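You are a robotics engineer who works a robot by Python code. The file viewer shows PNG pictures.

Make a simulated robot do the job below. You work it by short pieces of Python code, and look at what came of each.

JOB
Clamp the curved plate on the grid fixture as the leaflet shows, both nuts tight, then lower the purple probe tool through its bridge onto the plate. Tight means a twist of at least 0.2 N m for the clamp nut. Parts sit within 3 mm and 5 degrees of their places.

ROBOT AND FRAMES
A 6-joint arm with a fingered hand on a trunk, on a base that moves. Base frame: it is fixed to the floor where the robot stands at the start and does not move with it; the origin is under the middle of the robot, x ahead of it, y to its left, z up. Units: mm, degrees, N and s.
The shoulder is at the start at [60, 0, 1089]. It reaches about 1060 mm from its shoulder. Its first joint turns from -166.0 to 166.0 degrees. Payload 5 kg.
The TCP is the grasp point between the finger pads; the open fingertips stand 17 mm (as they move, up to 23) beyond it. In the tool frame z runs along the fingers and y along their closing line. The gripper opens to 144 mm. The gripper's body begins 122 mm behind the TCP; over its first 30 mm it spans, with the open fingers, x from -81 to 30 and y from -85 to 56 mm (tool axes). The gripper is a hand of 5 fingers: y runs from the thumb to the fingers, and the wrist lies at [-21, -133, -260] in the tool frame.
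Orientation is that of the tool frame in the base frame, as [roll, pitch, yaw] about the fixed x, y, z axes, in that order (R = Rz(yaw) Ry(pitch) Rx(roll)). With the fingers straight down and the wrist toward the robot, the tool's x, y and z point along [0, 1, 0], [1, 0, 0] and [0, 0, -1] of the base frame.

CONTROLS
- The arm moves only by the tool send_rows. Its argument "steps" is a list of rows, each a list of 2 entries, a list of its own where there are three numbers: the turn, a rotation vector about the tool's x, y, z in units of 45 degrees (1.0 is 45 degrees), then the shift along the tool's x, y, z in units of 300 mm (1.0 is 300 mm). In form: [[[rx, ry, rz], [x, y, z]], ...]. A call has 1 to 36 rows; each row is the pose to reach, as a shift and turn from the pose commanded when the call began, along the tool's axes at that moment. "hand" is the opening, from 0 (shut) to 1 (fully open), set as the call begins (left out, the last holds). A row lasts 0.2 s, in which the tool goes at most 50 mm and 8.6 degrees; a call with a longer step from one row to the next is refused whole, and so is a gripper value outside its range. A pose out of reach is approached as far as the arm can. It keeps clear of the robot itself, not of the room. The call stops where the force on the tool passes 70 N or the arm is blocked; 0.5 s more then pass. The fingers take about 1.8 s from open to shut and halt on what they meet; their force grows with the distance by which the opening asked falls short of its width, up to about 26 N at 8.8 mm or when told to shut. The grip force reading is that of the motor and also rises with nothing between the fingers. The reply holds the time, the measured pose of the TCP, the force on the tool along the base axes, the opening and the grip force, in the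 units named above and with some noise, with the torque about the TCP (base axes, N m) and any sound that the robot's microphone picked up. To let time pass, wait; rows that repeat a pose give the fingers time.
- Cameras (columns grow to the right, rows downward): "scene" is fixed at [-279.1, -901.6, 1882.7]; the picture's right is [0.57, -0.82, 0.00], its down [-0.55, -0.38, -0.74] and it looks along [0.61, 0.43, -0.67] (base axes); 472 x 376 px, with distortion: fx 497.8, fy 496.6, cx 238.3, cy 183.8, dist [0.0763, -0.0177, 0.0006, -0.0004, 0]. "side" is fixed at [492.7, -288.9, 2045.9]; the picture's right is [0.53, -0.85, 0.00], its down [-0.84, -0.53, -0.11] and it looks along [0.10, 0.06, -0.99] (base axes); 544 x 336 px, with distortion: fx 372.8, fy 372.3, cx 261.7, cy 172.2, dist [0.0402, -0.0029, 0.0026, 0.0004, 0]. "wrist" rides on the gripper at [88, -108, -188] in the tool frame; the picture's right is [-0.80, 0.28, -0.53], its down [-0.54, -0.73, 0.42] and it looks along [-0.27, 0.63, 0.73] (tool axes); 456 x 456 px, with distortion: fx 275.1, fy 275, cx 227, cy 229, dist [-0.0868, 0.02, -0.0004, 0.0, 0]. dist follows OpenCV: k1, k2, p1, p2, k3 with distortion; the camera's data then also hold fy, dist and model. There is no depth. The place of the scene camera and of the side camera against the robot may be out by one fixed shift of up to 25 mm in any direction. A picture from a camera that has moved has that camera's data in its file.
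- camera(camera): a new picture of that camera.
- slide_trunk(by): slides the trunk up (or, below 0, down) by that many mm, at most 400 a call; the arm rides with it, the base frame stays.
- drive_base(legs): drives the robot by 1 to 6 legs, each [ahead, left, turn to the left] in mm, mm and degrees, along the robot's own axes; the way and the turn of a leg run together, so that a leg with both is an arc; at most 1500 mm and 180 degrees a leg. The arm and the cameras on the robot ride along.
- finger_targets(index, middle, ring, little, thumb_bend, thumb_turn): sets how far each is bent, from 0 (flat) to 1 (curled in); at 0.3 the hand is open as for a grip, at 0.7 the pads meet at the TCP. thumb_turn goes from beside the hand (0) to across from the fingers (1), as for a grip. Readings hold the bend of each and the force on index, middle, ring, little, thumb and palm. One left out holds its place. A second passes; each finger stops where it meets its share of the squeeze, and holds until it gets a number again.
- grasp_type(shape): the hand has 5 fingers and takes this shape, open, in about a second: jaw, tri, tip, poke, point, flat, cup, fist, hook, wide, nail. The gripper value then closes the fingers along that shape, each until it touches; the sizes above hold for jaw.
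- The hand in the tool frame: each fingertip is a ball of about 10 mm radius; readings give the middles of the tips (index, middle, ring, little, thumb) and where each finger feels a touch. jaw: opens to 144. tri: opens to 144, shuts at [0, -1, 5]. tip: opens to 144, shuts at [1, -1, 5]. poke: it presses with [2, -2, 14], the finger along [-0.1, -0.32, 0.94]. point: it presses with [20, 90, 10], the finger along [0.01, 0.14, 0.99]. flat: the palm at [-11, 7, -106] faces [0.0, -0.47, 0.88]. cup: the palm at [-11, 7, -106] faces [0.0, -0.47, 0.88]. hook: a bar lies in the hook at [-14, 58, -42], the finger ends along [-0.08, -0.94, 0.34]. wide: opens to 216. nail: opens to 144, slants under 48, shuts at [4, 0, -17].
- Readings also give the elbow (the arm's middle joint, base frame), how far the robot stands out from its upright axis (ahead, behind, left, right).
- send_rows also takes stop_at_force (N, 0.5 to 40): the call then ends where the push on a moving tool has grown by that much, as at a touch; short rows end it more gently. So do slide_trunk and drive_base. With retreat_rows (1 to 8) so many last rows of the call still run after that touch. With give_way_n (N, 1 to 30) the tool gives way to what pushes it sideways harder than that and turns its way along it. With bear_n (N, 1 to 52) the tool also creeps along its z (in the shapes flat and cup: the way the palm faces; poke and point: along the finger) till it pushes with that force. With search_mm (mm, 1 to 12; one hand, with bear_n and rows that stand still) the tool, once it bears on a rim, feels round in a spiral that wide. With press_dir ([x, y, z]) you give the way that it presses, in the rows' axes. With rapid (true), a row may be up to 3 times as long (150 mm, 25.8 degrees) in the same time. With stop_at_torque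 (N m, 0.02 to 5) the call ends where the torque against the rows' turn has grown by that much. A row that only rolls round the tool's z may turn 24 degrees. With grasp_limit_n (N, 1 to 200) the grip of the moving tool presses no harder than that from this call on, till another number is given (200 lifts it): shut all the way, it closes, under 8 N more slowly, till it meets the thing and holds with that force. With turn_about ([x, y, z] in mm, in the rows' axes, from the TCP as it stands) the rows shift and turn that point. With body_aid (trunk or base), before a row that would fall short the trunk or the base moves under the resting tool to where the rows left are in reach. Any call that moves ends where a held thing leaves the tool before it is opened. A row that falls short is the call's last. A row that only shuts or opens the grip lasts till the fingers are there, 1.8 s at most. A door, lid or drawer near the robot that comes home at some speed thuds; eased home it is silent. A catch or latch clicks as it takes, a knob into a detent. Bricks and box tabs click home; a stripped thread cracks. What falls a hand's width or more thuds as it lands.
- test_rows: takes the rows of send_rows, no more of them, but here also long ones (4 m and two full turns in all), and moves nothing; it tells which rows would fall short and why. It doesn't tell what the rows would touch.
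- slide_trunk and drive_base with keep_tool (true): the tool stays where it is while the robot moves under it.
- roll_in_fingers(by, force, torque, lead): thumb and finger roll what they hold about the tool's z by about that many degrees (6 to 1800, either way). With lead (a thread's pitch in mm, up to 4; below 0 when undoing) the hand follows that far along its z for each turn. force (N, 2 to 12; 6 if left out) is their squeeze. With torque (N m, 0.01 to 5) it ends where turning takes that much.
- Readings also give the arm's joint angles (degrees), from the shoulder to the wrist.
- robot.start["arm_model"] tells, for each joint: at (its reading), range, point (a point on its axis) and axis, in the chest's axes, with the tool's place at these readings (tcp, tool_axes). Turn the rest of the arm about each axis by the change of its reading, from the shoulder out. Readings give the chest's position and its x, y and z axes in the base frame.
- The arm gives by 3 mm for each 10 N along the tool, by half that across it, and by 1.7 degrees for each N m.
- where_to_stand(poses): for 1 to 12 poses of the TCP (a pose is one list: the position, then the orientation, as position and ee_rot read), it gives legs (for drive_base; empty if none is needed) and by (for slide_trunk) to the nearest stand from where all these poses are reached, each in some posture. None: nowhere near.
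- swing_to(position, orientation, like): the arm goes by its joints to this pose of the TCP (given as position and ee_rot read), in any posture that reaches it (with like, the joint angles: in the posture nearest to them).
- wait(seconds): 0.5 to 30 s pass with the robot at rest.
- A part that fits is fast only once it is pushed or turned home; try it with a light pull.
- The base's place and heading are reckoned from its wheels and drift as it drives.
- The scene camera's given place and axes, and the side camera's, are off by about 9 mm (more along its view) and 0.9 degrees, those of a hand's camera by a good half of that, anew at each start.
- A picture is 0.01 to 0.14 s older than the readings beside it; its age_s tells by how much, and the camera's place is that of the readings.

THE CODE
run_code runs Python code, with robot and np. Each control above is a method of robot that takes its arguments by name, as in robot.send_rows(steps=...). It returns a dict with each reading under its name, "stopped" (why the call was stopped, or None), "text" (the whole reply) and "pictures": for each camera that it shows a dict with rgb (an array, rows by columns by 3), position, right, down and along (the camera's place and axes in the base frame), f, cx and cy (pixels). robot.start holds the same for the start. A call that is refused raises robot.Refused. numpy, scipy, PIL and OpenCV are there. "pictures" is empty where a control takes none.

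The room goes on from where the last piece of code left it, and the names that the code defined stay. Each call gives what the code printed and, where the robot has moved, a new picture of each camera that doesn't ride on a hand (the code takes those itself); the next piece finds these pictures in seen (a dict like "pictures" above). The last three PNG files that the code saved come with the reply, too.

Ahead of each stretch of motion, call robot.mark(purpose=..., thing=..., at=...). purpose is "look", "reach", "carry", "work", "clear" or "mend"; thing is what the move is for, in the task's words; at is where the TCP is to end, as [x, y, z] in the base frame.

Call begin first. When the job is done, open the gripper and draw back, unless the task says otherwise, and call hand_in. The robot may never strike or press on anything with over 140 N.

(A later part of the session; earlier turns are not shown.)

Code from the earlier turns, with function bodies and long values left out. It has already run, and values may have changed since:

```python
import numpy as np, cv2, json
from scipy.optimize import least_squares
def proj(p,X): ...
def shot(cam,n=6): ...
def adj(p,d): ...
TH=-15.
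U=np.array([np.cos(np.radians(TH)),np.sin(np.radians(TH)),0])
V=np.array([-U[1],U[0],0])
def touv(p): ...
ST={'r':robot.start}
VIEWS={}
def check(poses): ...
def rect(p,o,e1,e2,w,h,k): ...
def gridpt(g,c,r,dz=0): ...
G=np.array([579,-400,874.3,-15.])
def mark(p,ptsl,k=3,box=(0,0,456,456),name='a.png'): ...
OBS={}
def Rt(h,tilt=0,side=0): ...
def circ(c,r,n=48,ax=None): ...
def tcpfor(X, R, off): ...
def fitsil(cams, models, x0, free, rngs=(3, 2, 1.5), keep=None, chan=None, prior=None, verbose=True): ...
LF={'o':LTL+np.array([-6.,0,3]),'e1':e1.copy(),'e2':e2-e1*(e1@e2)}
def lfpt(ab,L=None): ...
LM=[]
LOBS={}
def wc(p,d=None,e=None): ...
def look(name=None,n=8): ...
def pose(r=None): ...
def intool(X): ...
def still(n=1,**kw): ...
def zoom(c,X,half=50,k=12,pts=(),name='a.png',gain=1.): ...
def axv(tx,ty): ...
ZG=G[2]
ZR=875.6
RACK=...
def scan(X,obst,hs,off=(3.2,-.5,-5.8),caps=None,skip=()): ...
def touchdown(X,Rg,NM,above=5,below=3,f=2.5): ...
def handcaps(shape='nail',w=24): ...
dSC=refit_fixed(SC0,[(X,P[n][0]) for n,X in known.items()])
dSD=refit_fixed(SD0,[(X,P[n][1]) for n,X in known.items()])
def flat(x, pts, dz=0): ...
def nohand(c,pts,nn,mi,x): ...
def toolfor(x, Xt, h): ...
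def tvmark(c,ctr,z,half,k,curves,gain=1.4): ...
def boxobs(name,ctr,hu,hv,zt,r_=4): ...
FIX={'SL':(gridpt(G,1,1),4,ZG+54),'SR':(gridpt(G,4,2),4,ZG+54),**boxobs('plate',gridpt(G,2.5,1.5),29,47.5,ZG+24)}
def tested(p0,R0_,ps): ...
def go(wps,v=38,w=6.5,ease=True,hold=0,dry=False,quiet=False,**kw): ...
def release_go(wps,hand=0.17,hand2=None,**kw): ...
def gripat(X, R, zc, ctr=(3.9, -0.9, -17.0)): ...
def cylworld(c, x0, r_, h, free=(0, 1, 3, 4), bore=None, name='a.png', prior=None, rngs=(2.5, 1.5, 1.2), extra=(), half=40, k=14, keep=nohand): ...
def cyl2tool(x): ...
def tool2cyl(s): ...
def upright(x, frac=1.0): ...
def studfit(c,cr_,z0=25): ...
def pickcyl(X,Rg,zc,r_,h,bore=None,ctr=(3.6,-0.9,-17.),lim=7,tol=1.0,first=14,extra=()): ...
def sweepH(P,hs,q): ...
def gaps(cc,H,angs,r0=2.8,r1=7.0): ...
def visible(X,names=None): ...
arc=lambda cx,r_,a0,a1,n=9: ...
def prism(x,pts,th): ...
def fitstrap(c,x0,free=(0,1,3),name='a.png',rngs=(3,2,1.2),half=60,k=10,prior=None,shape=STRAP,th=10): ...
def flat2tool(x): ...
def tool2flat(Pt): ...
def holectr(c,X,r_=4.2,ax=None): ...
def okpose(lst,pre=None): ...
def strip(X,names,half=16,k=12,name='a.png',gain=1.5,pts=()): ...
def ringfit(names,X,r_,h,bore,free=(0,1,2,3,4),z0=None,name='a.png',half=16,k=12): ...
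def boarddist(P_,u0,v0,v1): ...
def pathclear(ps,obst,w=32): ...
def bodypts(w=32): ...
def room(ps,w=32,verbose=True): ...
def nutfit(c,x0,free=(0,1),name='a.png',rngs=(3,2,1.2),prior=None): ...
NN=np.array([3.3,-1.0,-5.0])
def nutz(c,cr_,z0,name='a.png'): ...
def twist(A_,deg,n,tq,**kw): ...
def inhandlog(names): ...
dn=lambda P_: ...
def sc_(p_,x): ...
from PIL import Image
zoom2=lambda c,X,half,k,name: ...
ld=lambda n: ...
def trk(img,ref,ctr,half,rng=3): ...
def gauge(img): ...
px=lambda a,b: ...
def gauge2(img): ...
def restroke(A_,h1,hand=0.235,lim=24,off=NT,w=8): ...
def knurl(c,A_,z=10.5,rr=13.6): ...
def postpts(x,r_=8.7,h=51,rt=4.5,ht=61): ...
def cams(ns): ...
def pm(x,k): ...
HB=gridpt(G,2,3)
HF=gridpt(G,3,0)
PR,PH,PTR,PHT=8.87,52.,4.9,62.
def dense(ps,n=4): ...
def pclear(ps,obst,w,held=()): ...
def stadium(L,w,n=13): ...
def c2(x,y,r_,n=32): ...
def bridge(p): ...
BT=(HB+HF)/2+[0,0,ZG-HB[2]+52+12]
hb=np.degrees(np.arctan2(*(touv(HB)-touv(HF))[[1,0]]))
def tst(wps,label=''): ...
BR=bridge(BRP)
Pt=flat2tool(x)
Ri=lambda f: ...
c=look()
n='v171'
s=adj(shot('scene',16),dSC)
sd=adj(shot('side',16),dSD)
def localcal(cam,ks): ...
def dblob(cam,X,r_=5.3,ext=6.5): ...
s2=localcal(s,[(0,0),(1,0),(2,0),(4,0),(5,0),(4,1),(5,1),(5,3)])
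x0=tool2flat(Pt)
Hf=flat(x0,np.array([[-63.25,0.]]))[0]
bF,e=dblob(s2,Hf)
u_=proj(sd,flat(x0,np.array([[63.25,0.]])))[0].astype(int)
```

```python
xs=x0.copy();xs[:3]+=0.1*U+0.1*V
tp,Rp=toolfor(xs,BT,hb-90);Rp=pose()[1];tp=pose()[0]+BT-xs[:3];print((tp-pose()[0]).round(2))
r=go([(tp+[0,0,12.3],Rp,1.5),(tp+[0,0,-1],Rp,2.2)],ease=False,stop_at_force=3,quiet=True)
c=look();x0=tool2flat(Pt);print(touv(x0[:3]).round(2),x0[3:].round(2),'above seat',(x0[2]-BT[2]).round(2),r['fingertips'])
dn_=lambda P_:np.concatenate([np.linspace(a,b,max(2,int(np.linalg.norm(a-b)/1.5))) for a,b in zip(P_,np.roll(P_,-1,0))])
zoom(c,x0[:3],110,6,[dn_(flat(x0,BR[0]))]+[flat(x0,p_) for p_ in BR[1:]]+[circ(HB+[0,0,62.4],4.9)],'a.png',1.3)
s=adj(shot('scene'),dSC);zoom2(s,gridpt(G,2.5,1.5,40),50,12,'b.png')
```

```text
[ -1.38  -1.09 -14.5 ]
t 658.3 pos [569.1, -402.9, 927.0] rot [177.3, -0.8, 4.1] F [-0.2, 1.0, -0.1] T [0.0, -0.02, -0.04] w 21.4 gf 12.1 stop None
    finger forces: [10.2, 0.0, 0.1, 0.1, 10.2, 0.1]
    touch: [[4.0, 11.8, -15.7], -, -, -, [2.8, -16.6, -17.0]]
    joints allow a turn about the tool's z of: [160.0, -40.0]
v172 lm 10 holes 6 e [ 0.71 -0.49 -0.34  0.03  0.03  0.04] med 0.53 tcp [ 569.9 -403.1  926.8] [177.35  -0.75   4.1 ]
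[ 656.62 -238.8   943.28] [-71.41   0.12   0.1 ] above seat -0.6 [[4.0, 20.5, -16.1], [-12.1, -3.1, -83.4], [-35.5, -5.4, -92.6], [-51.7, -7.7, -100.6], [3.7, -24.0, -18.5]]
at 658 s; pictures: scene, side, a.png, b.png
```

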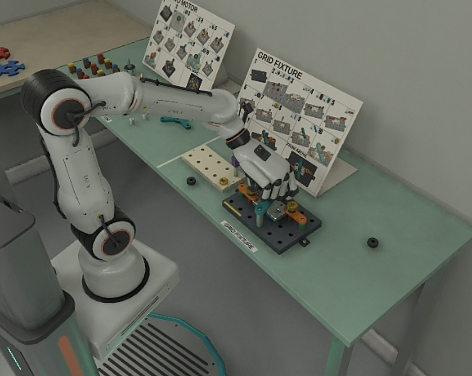

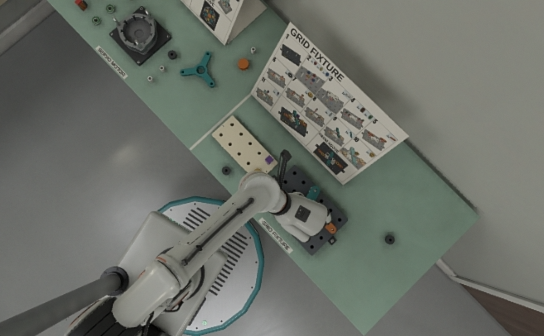

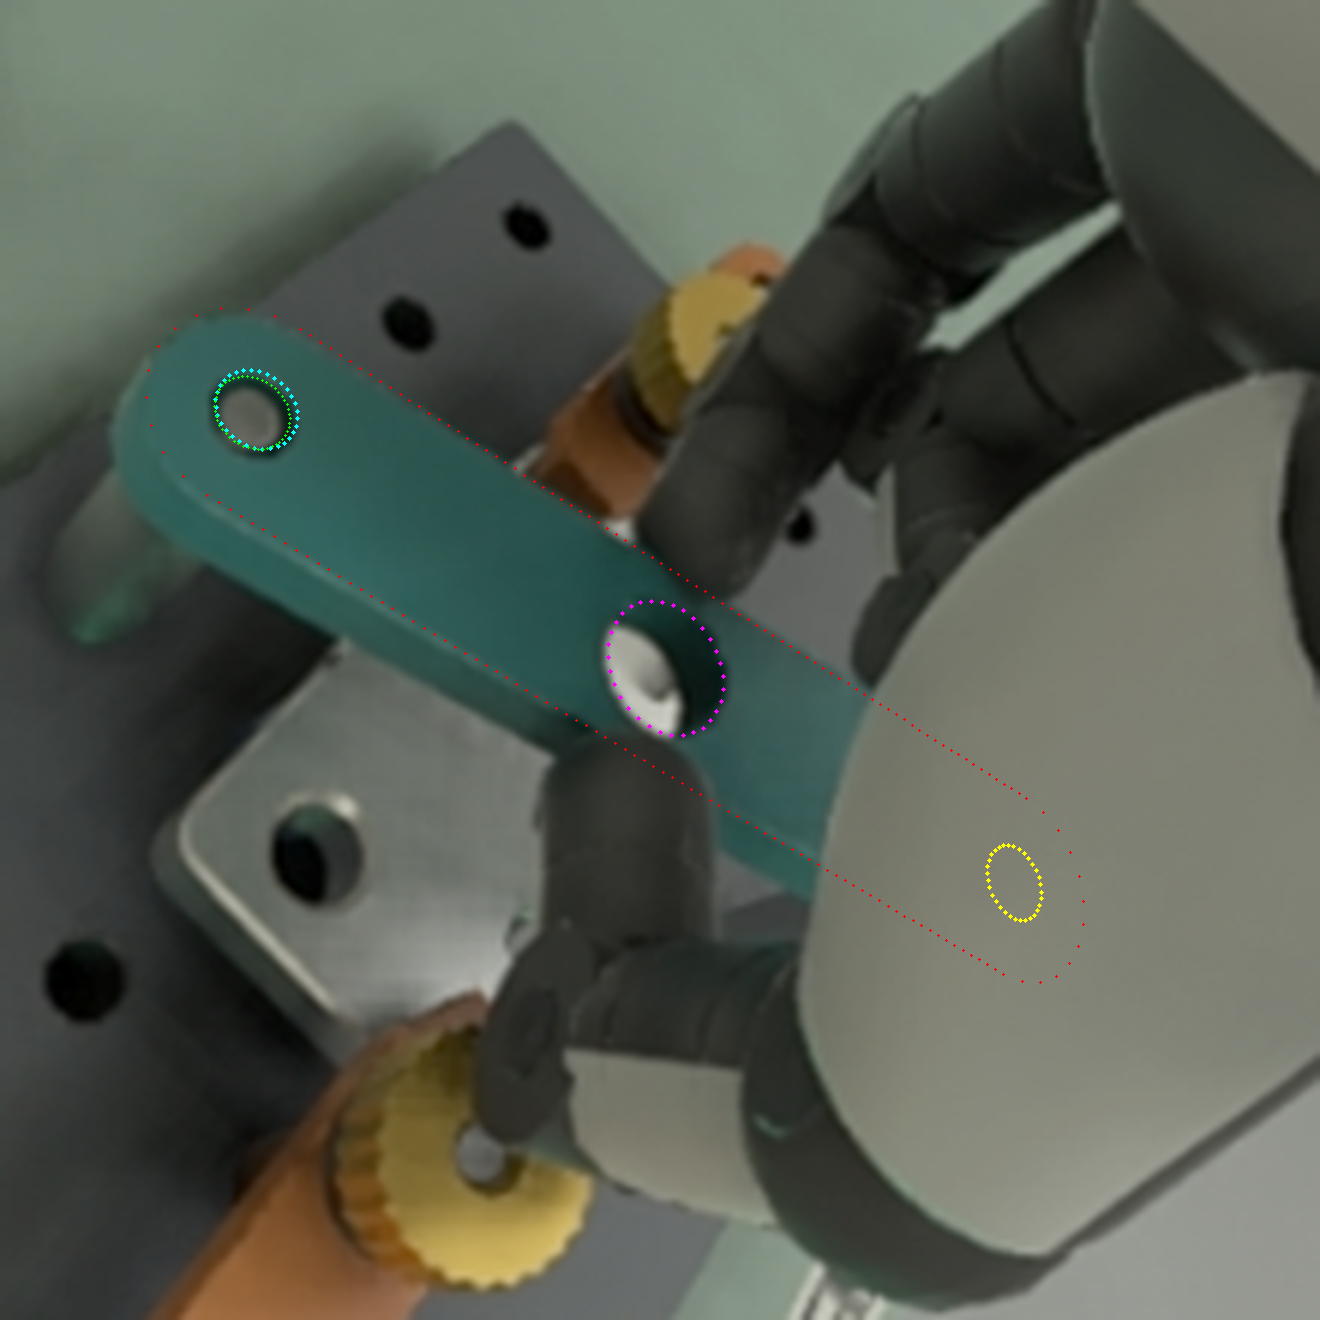

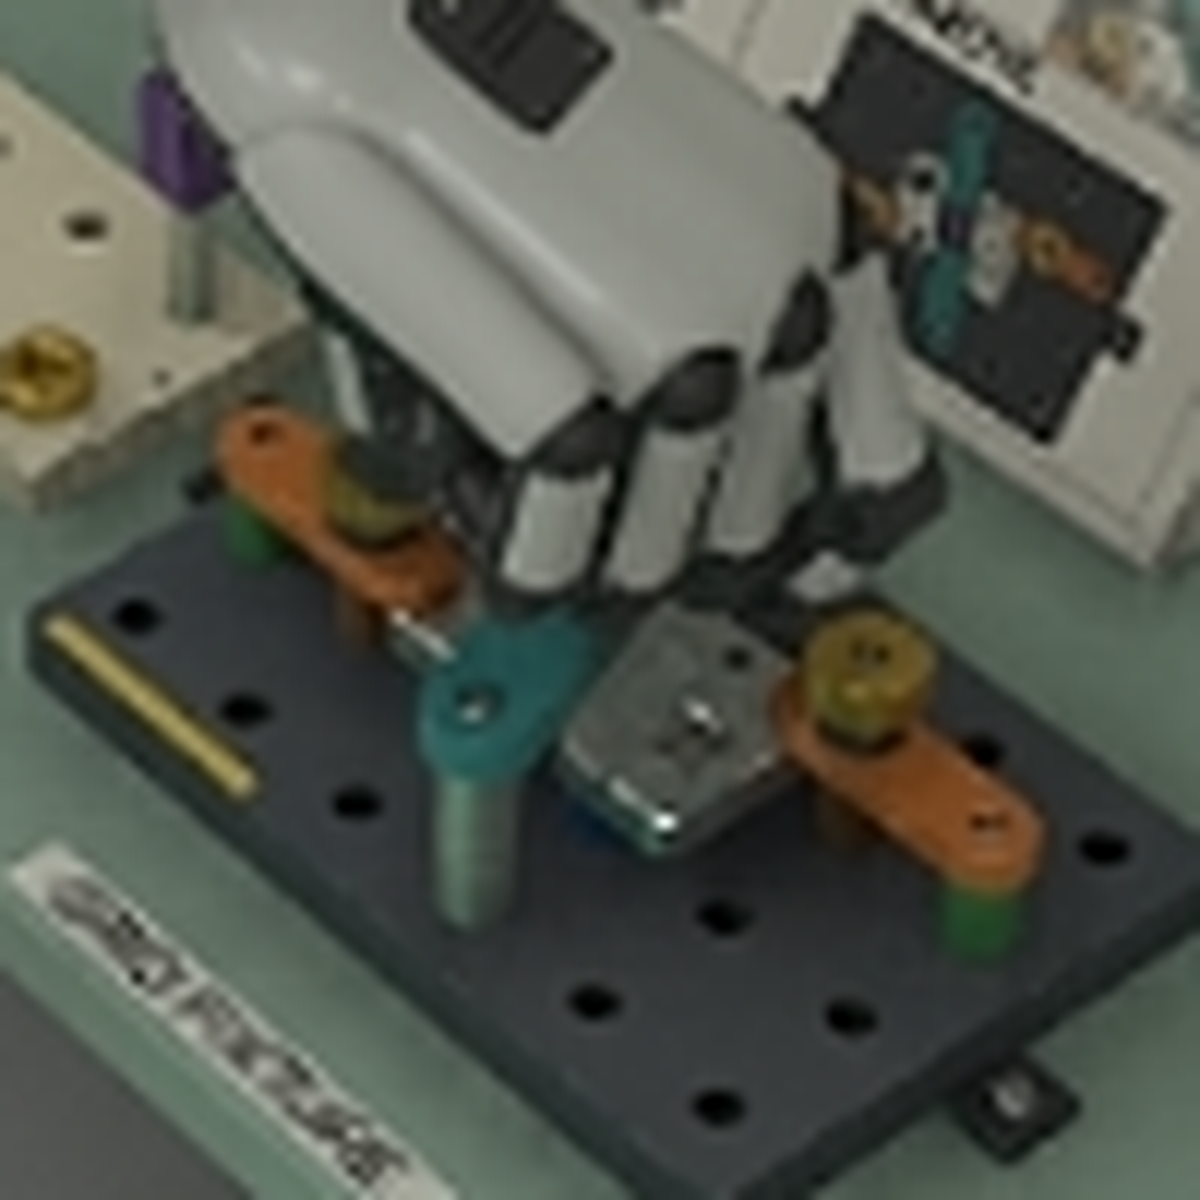

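```python
PB=RACK['probe'][0];BU=RACK['bush'][0]
# probe head as a box: fit
def box(x,w,z0,z1):
    h=np.radians(TH+x[2]);e1=np.array([np.cos(h),np.sin(h),0]);e2=np.array([-e1[1],e1[0],0]);b=np.r_[x[:2],0]
    return np.array([b+i*w*e1+j*w*e2+[0,0,z] for z in (z0,z1) for i,j in ((1,1),(1,-1),(-1,-1),(-1,1))])
nsP=['v25','v24','v47','v46','v83','v82','v156','v152','v125','v57','v98','v113']
x=fitsil(cams(nsP),[lambda x:box(x,x[3],x[4],x[5])],np.r_[PB[:2],0,9,919,949],range(6),keep=nohand,rngs=(5,3,2,1.2));print(touv(np.r_[x[:2],0]).round(2),x[2:].round(2));XP=x.copy()
strip(PB+[0,0,40],['v25','v47','v83','v156'],48,5,'a.png',1.3,[box(XP,*XP[3:]),circ(np.r_[XP[:2],ZR],5)])
print(visible(BU)[:60])
OB={**FIX,'probe':(np.r_[XP[:2],ZR],12.5,XP[5])}
for k,(i,j) in enumerate([(a,b) for a in np.arange(-120,121,15) for b in (-80,80)]+[(b,a) for a in np.arange(-80,81,15) for b in (-120,120)]):
    OB['grid%d'%k]=(gridpt(G,2.5+i/40*(112/120),1.5+j/40*(72/80)),8,ZG)
scan(BU,OB,range(-180,180,10),off=NN,caps=handcaps('nail',36))
```

```text
fit n 1562 med 0.14
[680.36 -58.08   0.  ] [  0.34   9.22 917.1  948.03]
[('v1', 526, [101, 76]), ('v3', 317, [29, 349]), ('v23', 254, [213, 244]), ('v24', 242, [222, 240]), ('v25', 241, [223, 239]), ('v40', 279, [19, 250]), ('v41', 320, [19, 266]), ('v42', 338, [265, 189]), ('v43', 322, [277, 180]), ('v44', 322, [277, 180]), ('v45', 282, [94, 223]), ('v46', 256, [100, 207]), ('v47', 231, [109, 188]), ('v53', 243, [206, 422]), ('v54', 219, [224, 427]), ('v55', 218, [225, 426]), ('v56', 259, [165, 220]), ('v57', 242, [174, 209]), ('v79', 272, [104, 239]), ('v80', 272, [104, 239]), ('v81', 260, [105, 233]), ('v82', 243, [97, 240]), ('v83', 234, [98, 238]), ('v98', 283, [122, 194]), ('v99', 273, [125, 189]), ('v100', 273, [125, 189]), ('v101', 288, [127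, 205]), ('v102', 288, [127, 205]), ('v106', 311, [153, 199]), ('v107', 311, [153, 199]), ('v108', 298, [157, 192]), ('v109', 297, [157, 192]), ('v110', 322, [205, 193]), ('v111', 317, [202, 195]), ('v112', 317, [201, 195]), ('v113', 289, [151, 190]), ('v114', 282, [142, 195]), ('v119', 339, [32, 119]), ('v120', 332, [32, 109]), ('v121', 330, [33, 107]), ('v122', 330, [33, 107]), ('v123', 294, [126, 206]), ('v124', 294, [126, 206]), ('v125', 279, [132, 197]), ('v126', 279, [132, 194]), ('v127', 321, [209, 197]), ('v128', 330, [227, 208]), ('v129', 280, [131, 197]), ('v130', 280, [132, 196]), ('v131', 330, [225, 206]), ('v132', 336, [241, 218]), ('v133', 361, [72, 116]), ('v134', 347, [73, 101]), ('v135', 346, [73, 101]), ('v136', 344, [74, 98]), ('v137', 343, [74, 97]), ('v138', 343, [74, 97]), ('v141', 360, [112, 99]), ('v142', 361, [113, 99]), ('v145', 405, [207, 124])]
-180 [('probe', -19.4), ('grid50', 48.5)] | -170 [('probe', -19.4), ('grid0', 43.8)] | -160 [('probe', -16.2), ('grid0', 36.3)] | -150 [('probe', -8.4), ('grid0', 29.6)] | -140 [('probe', -0.0), ('grid36', 22.9)] | -130 [('probe', 8.3), ('grid36', 17.9)] | -120 [('grid38', 13.8), ('grid36', 15.2)] | -110 [('grid38', 11.2), ('grid40', 12.2)] | -100 [('stL9', 6.9), ('grid40', 9.3)] | -90 [('stL9', 3.6), ('stL8', 8.8)] | -80 [('stL9', 5.5), ('grid42', 9.2)] | -70 [('grid44', 10.9), ('stL9', 11.7)] | -60 [('grid44', 13.5), ('stL9', 14.5)] | -50 [('stL9', 10.6), ('stL8', 15.3)] | -40 [('probe', 8.0), ('stL9', 9.6)] | -30 [('probe', 0.1), ('stL9', 12.3)] | -20 [('probe', -8.1), ('stL9', 14.8)] | -10 [('probe', -12.0), ('stL9', 14.4)] | 0 [('probe', -12.0), ('stL9', 14.8)] | 10 [('probe', -11.3), ('stL9', 18.1)] | 20 [('probe', -11.0), ('stL9', 24.4)] | 30 [('probe', -11.0), ('grid0', 23.6)] | 40 [('probe', -11.0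), ('grid0', 16.7)] | 50 [('probe', -11.0), ('grid36', 10.9)] | 60 [('probe', -10.5), ('grid36', 7.2)] | 70 [('probe', -10.5), ('grid38', 4.4)] | 80 [('probe', -10.5), ('grid40', 3.4)] | 90 [('probe', -10.0), ('stL9', -0.9)] | 100 [('probe', -10.0), ('stL9', -0.8)] | 110 [('probe', -9.9), ('grid44', 4.1)] | 120 [('probe', -7.2), ('grid46', 6.7)] | 130 [('probe', -0.7), ('grid46', 10.0)] | 140 [('probe', 5.2), ('grid48', 15.5)] | 150 [('probe', -3.1), ('grid48', 22.2)] | 160 [('probe', -11.4), ('grid48', 30.5)] | 170 [('probe', -18.5), ('grid50', 39.3)] |
at 658 s; pictures: a.png
```

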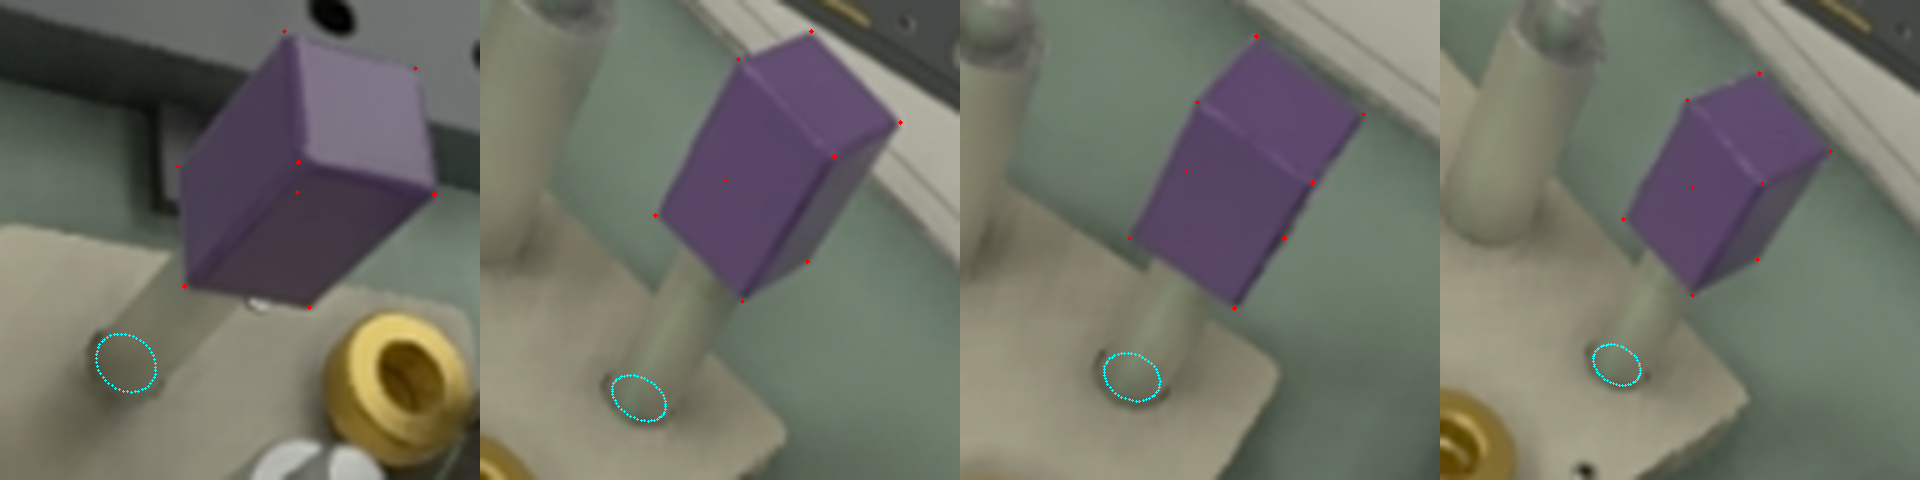

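```python
nsB=['v25','v24','v47','v46','v83','v82','v57','v156','v152','v125','v55']
msB=[lambda x:np.r_[circ(np.r_[x[:2],ZR+1],x[2]),circ(np.r_[x[:2],x[3]],x[2])],lambda x:circ(np.r_[x[:2],x[3]+x[5]],x[4])]
x=fitsil(cams(nsB),msB,np.r_[BU[:2],13,883,7.5,0.8],range(6),keep=nohand,rngs=(2,1.5,1.2));print(touv(np.r_[x[:2],0]).round(2),x[2:].round(2));XU=x.copy()
strip(BU+[0,0,4],['v25','v47','v83','v57'],24,10,'a.png',1.3,[m(XU) for m in msB])
cc=wc(VIEWS['v171']);cd=wc(VIEWS['v172'])
ims=[rect(cd,lfpt([335,210])[0],LF['e1'],LF['e2'],0.1,0.1,10)]
i1=rect(cc,lfpt([300,220])[0],LF['e1'],LF['e2'],80,80,10)
i2=rect(cc,lfpt([334,120])[0],LF['e1'],LF['e2'],80,80,10)
Image.fromarray(np.concatenate([i1,i2],1)).save('b.png')
i3=rect(wc(VIEWS['v160']),lfpt([10,210])[0],LF['e1'],LF['e2'],80,80,10);i4=rect(wc(VIEWS['v161']),lfpt([130,210])[0],LF['e1'],LF['e2'],80,80,10)
Image.fromarray(np.concatenate([i3,i4],1)).save('c.png')
```

```text
fit n 1516 med 0.15
[632.53 -58.49   0.  ] [ 12.88 883.48   6.15  -0.02]
at 658 s; pictures: a.png, b.png, c.png
```

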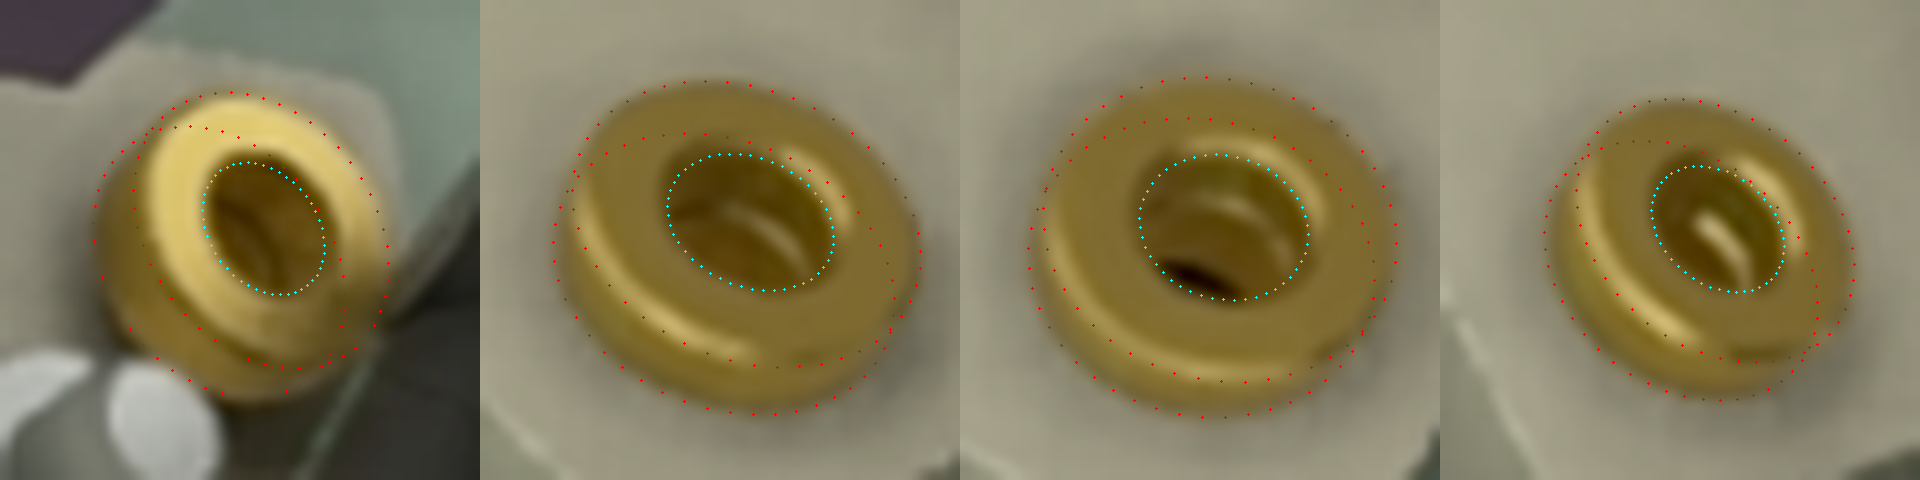

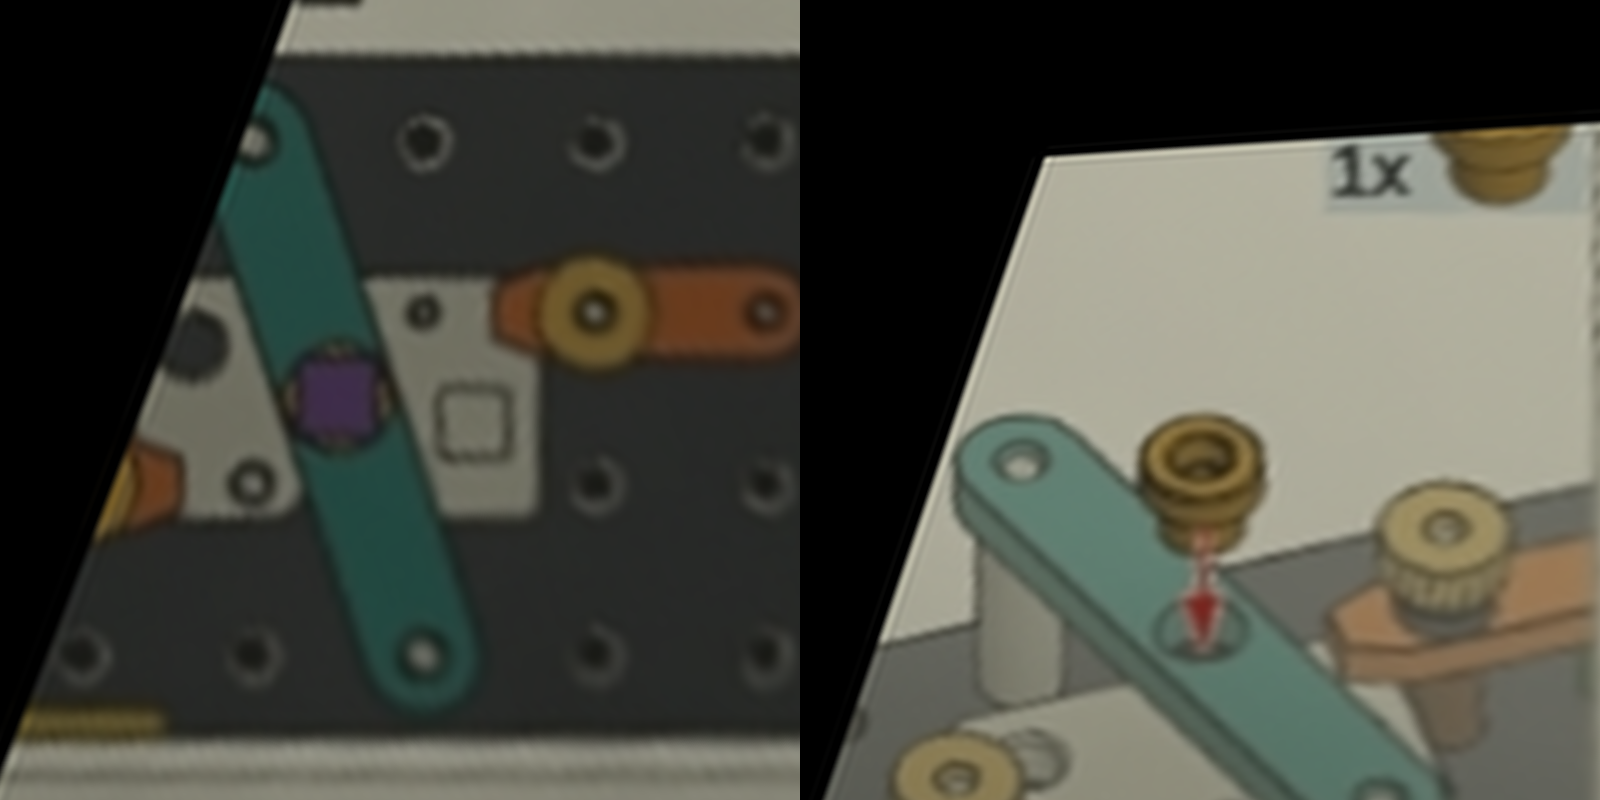

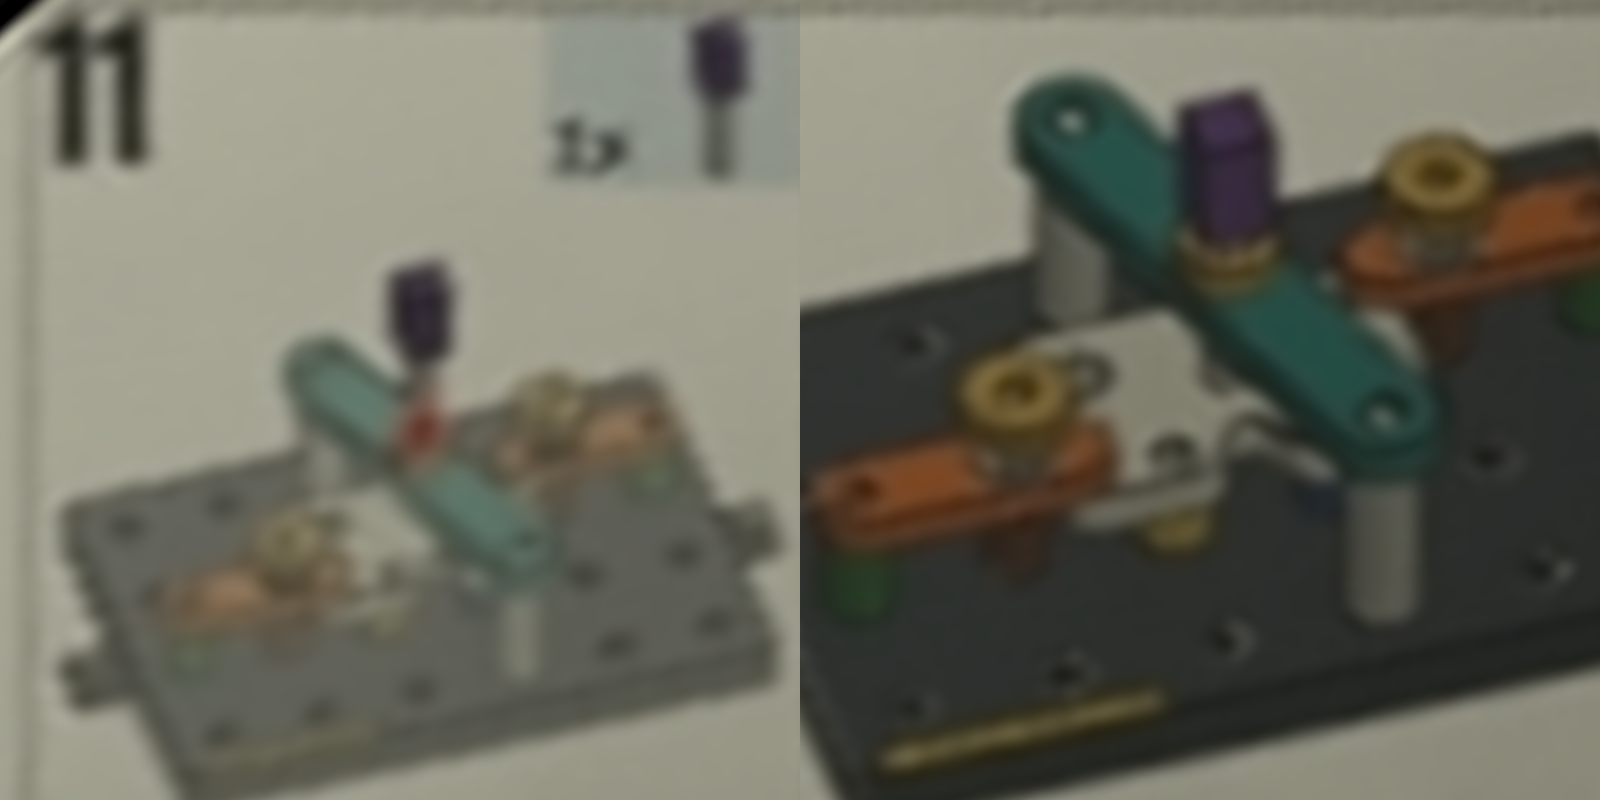

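```python
BU=np.r_[XU[:2],ZR];RACK['probe']=OB['probe'];RACK['bush']=(BU,13,883.5)
for k,f in enumerate(np.linspace(0,1,10)): FIX['br%d'%k]=(HF+(HB-HF)*f,14,ZG+64)
Rg=Rt(-60,2.5);tf=tcpfor(BU,Rg,NN);t,R=pose()
wp=[(t+[0,0,24],R,20),(t*.7+tf*.3+[0,0,56],Rt(-67,2.5)),(t*.15+tf*.85+[0,0,78],Rg),(tf+[0,0,50],Rg),(tf+[0,0,16],Rg,20)]
ps=go(wp,v=32,dry=True);pclear(ps,{k:v for k,v in {**OB,**FIX}.items() if not k.startswith('br')},36);room(ps,36)
print(check(ps+[(tf,Rg)])[2].round().astype(int)[::2])
```

```text
rows 11 ikerr 0.0 maxdq 6 minJ2 -15.0 minJ6 65.0 maxJ4 134.0 qend [-14.  -6.   0. 134. -66.  72.  95.]
[('nL', 1.4), ('SL', 3.6), ('nR', 6.6), ('SR', 12.4), ('wL', 16.4)]
leaf1 139.0 row 10 -87.0 leaf2 335.0 row 10 -3.0 wall 338.7 -3.0
[[ 15 -10   0 130 -65  65  80]
 [ 12 -13   0 128 -64  70  75]
 [  0 -15   0 129 -65  76  77]
 [-10 -13   0 129 -66  79  81]
 [-14  -8   0 132 -66  75  91]
 [-14  -6   0 134 -66  72  95]]
at 658 s; pictures: scene, side
```

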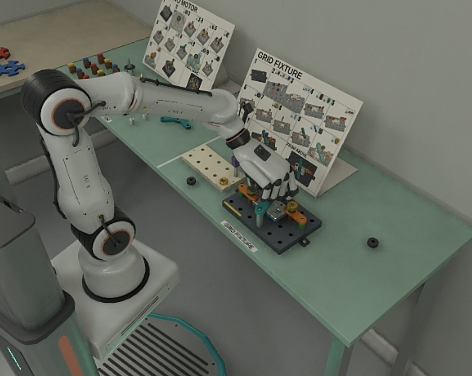

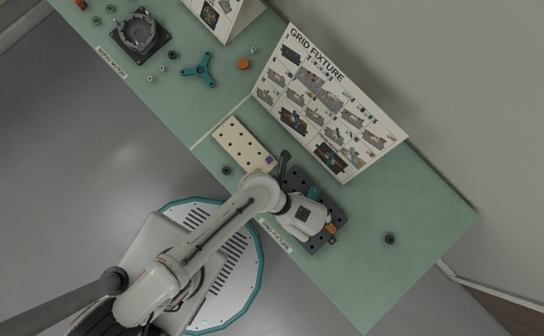

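```python
D=dense(ps)[8:];pathclear(D,{**OB,**FIX},36)
ST['thing']='teal bridge';ST['next']='brass bush'
r=release_go(wp,hand=0.255,v=32)
c=look()
def bushfit(c,x0,free=(0,1),name='a.png',prior=None,rngs=(2.5,1.5,1.2)):
    # x: centre of the flange's underside
    def m(x,s0,s1,rr):
        a=axv(x[3],x[4]);return np.r_[circ(x[:3]+a*s0,rr,ax=a),circ(x[:3]+a*s1,rr,ax=a)]
    ms=[(lambda x,p_=p_:m(x,*p_)) for p_ in ((1,7.88,12.88),(7.88,7.88,6.2))]
    x=fitsil([c],ms,x0,free,keep=nohand,rngs=rngs,prior=prior);print('  bush',x.round(2),'in tool',intool(x[:3]).round(2))
    if name: zoom(c,x[:3]+[0,0,4],40,14,[q_(x) for q_ in ms],name,1.3)
    return x
x=bushfit(c,np.r_[BU,0,0])
s=adj(shot('scene'),dSC);zoom2(s,gridpt(G,2.5,1.5,40),50,12,'b.png')
```

```text
[('br5', 17.5), ('br4', 18.0), ('probe', 19.9), ('br6', 20.5)]
rows 11 ikerr 0.0 maxdq 6 minJ2 -15.0 minJ6 65.0 maxJ4 134.0 qend [-14.  -6.   0. 134. -66.  72.  95.]
t 659.8 pos [569.2, -402.8, 927.2] rot [177.3, -0.8, 4.2] F [-0.8, 0.0, 0.0] T [0.0, -0.01, 0.0] w 36.9 gf 0.0 stop None
    mean force: [0.03, 0.01, -0.3]
    finger forces: [0.0, 0.0, 0.1, 0.0, 0.0, 0.0]
    joints allow a turn about the tool's z of: [160.0, -40.0]
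t 662.4 pos [594.4, -222.0, 886.6] rot [177.1, 0.3, 14.6] F [0.5, 0.8, 0.4] T [-0.01, 0.0, 0.05] w 37.1 gf 0.1 stop None
    finger forces: [0.1, 0.0, 0.1, 0.1, 0.0, 0.0]
    joints allow a turn about the tool's z of: [150.0, -50.0]
v173 lm 31 holes 3 e [-0.49  0.36  0.45 -0.03 -0.   -0.  ] med 0.16 tcp [ 593.9 -220.7  886.9] [177.13   0.29  14.66]
  fit n 121 med 0.15
  bush [ 596.03 -220.    875.6     0.      0.  ] in tool [ 2.26 -0.73 11.28]
at 662 s; pictures: scene, side, a.png, b.png
```

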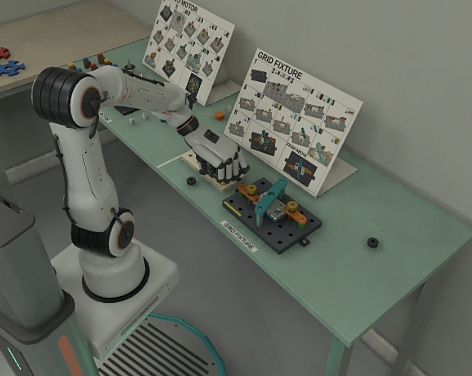

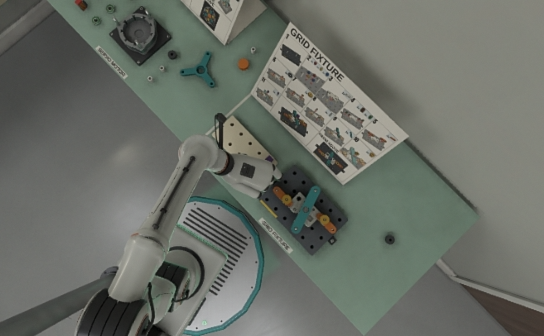

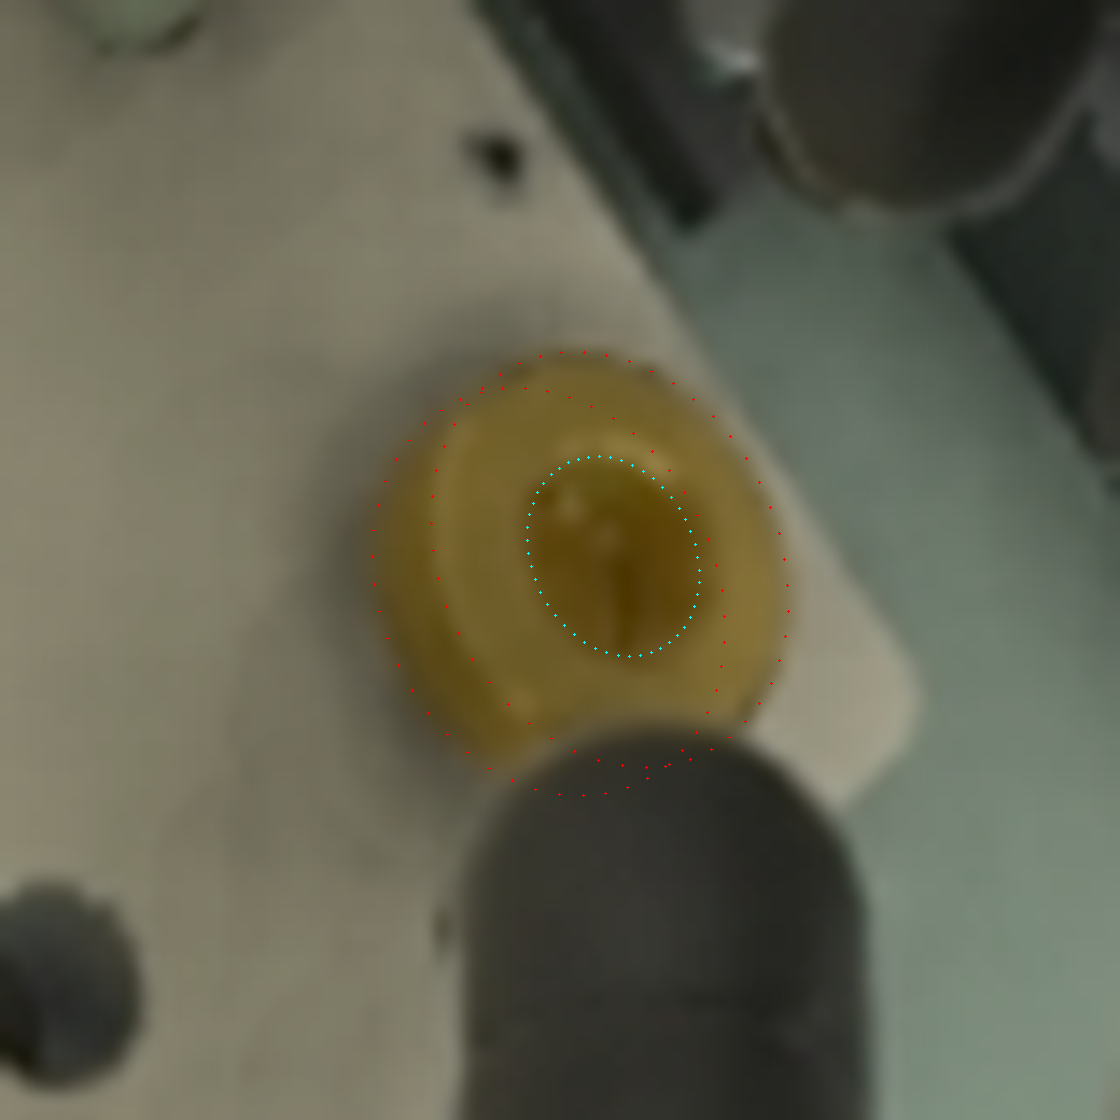

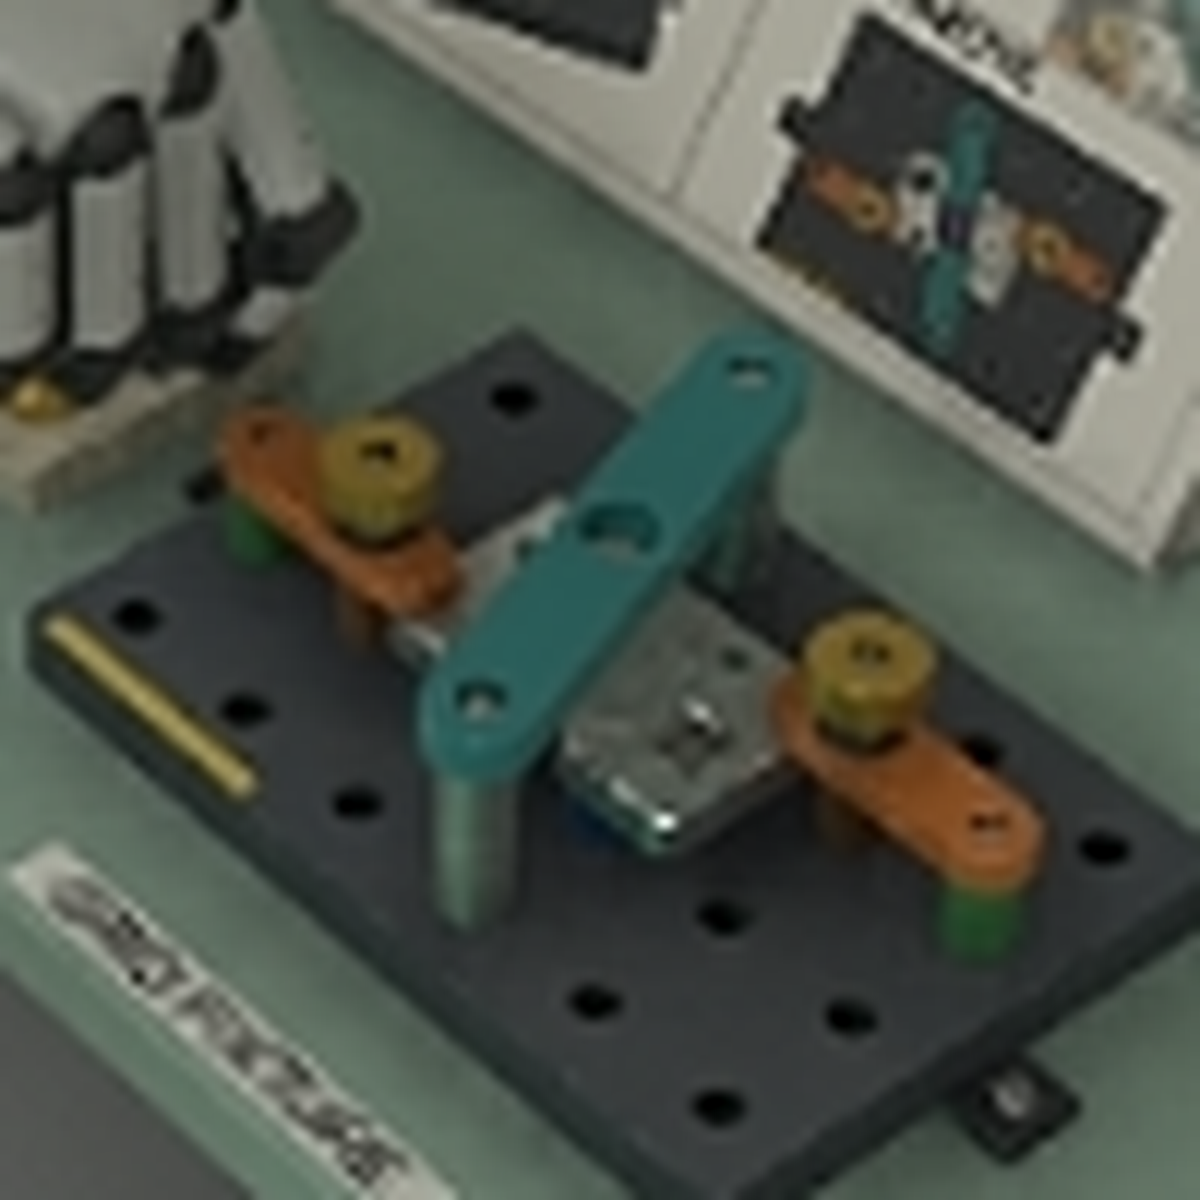

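```python
BU=x[:3].copy();Rg=Rt(-60,2.3)
r=touchdown(BU,Rg,(3.7,-1.3,-5.3),above=9,below=3,f=2.5)
c=look();x=bushfit(c,np.r_[BU,0,0]);print(r['fingertips'])
```

```text
t 664.2 pos [591.5, -223.3, 870.0] rot [177.8, -0.1, 15.2] F [-0.1, 0.7, 2.1] T [0.06, -0.03, 0.0] w 37.1 gf 0.2 stop stopped in row 6: the force on the tool changed by as much as was asked; the commanded pose now lies on the row's line, as far along as the tool got
    finger forces: [0.3, 0.0, 0.0, 0.1, 1.2, 0.0]
    touch: [[7.2, 24.0, -5.5], -, -, -, [2.2, -30.1, -7.4]]
    joints allow a turn about the tool's z of: [150.0, -40.0]
    stopped in row 6: the force on the tool changed by as much as was asked; the commanded pose now lies on the row's line, as far along as the tool got
v174 lm 26 holes 3 e [ 0.13 -0.14 -0.24  0.04 -0.01 -0.03] med 0.15 tcp [ 592.2 -223.1  870.2] [177.86  -0.09  15.19]
  fit n 121 med 0.19
  bush [ 595.84 -220.06  875.6     0.      0.  ] in tool [ 4.33 -1.81 -5.43]
[[3.3, 28.7, -15.5], [-12.9, -5.3, -67.3], [-35.0, -9.6, -79.3], [-52.0, -12.4, -86.8], [2.8, -30.1, -17.4]]
at 664 s; pictures: scene, side, a.png
```

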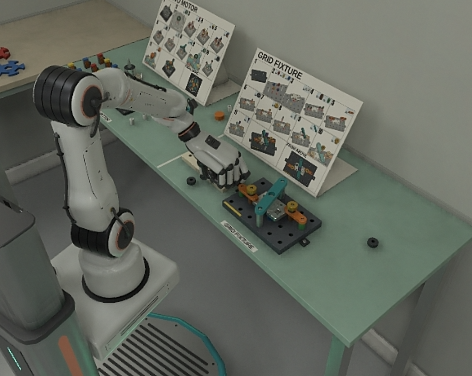

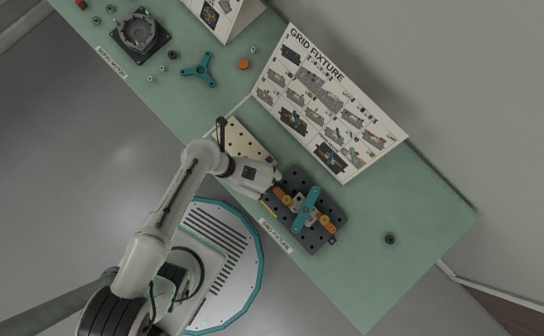

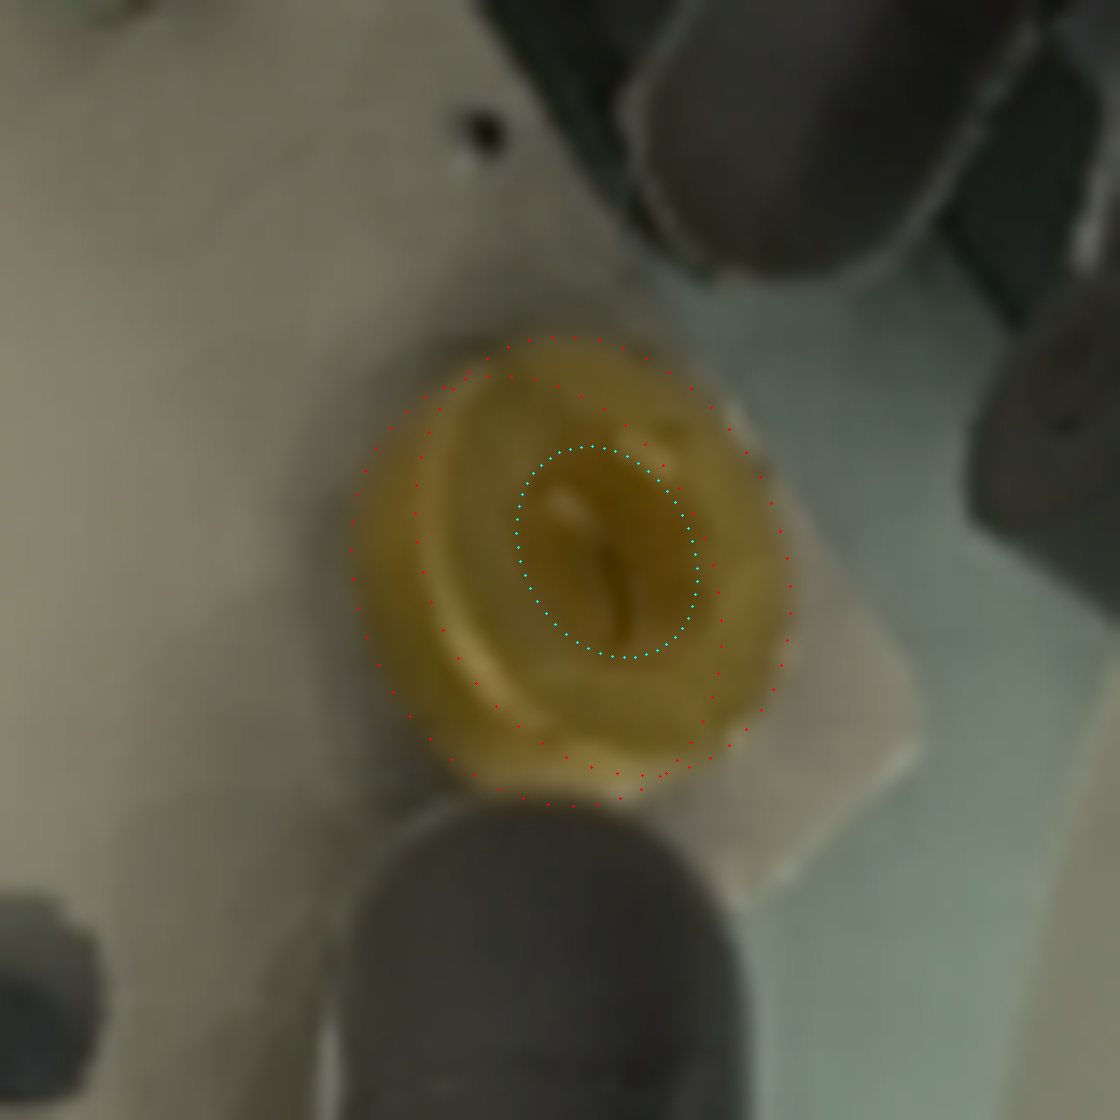

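```python
r=still(2,hand=0,grasp_limit_n=6,bear_n=2)
c=look();x=bushfit(c,x,(0,1));print(r['fingertips']);x2=bushfit(c,x,(0,1,2,3,4),name=None)
```

```text
t 665.1 pos [591.4, -223.5, 870.0] rot [177.8, -0.1, 15.2] F [0.0, -1.5, 1.6] T [-0.01, -0.05, 0.01] w 22.0 gf 2.9 stop None
    mean force: [-0.12, 0.08, 2.02]
    finger forces: [3.2, 0.0, 0.1, 0.0, 1.6, 0.0]
    touch: [[7.4, 11.7, -8.6], -, -, -, [3.4, -16.3, -13.1]]
    joints allow a turn about the tool's z of: [150.0, -40.0]
v175 lm 26 holes 3 e [ 0.05 -0.14 -0.34  0.03  0.   -0.03] med 0.14 tcp [ 592.  -223.3  870.2] [177.82  -0.07  15.19]
  fit n 82 med 0.23
  bush [ 595.98 -220.43  875.6     0.      0.  ] in tool [ 4.58 -1.5  -5.49]
[[4.0, 19.0, -15.3], [-12.9, -5.3, -67.3], [-35.0, -9.6, -79.3], [-52.0, -12.4, -86.8], [3.4, -24.2, -18.4]]
  fit n 86 med 0.14
  bush [ 594.6  -224.39  871.19    2.91    5.65] in tool [ 2.2   1.8  -0.95]
at 665 s; pictures: scene, side, a.png
```

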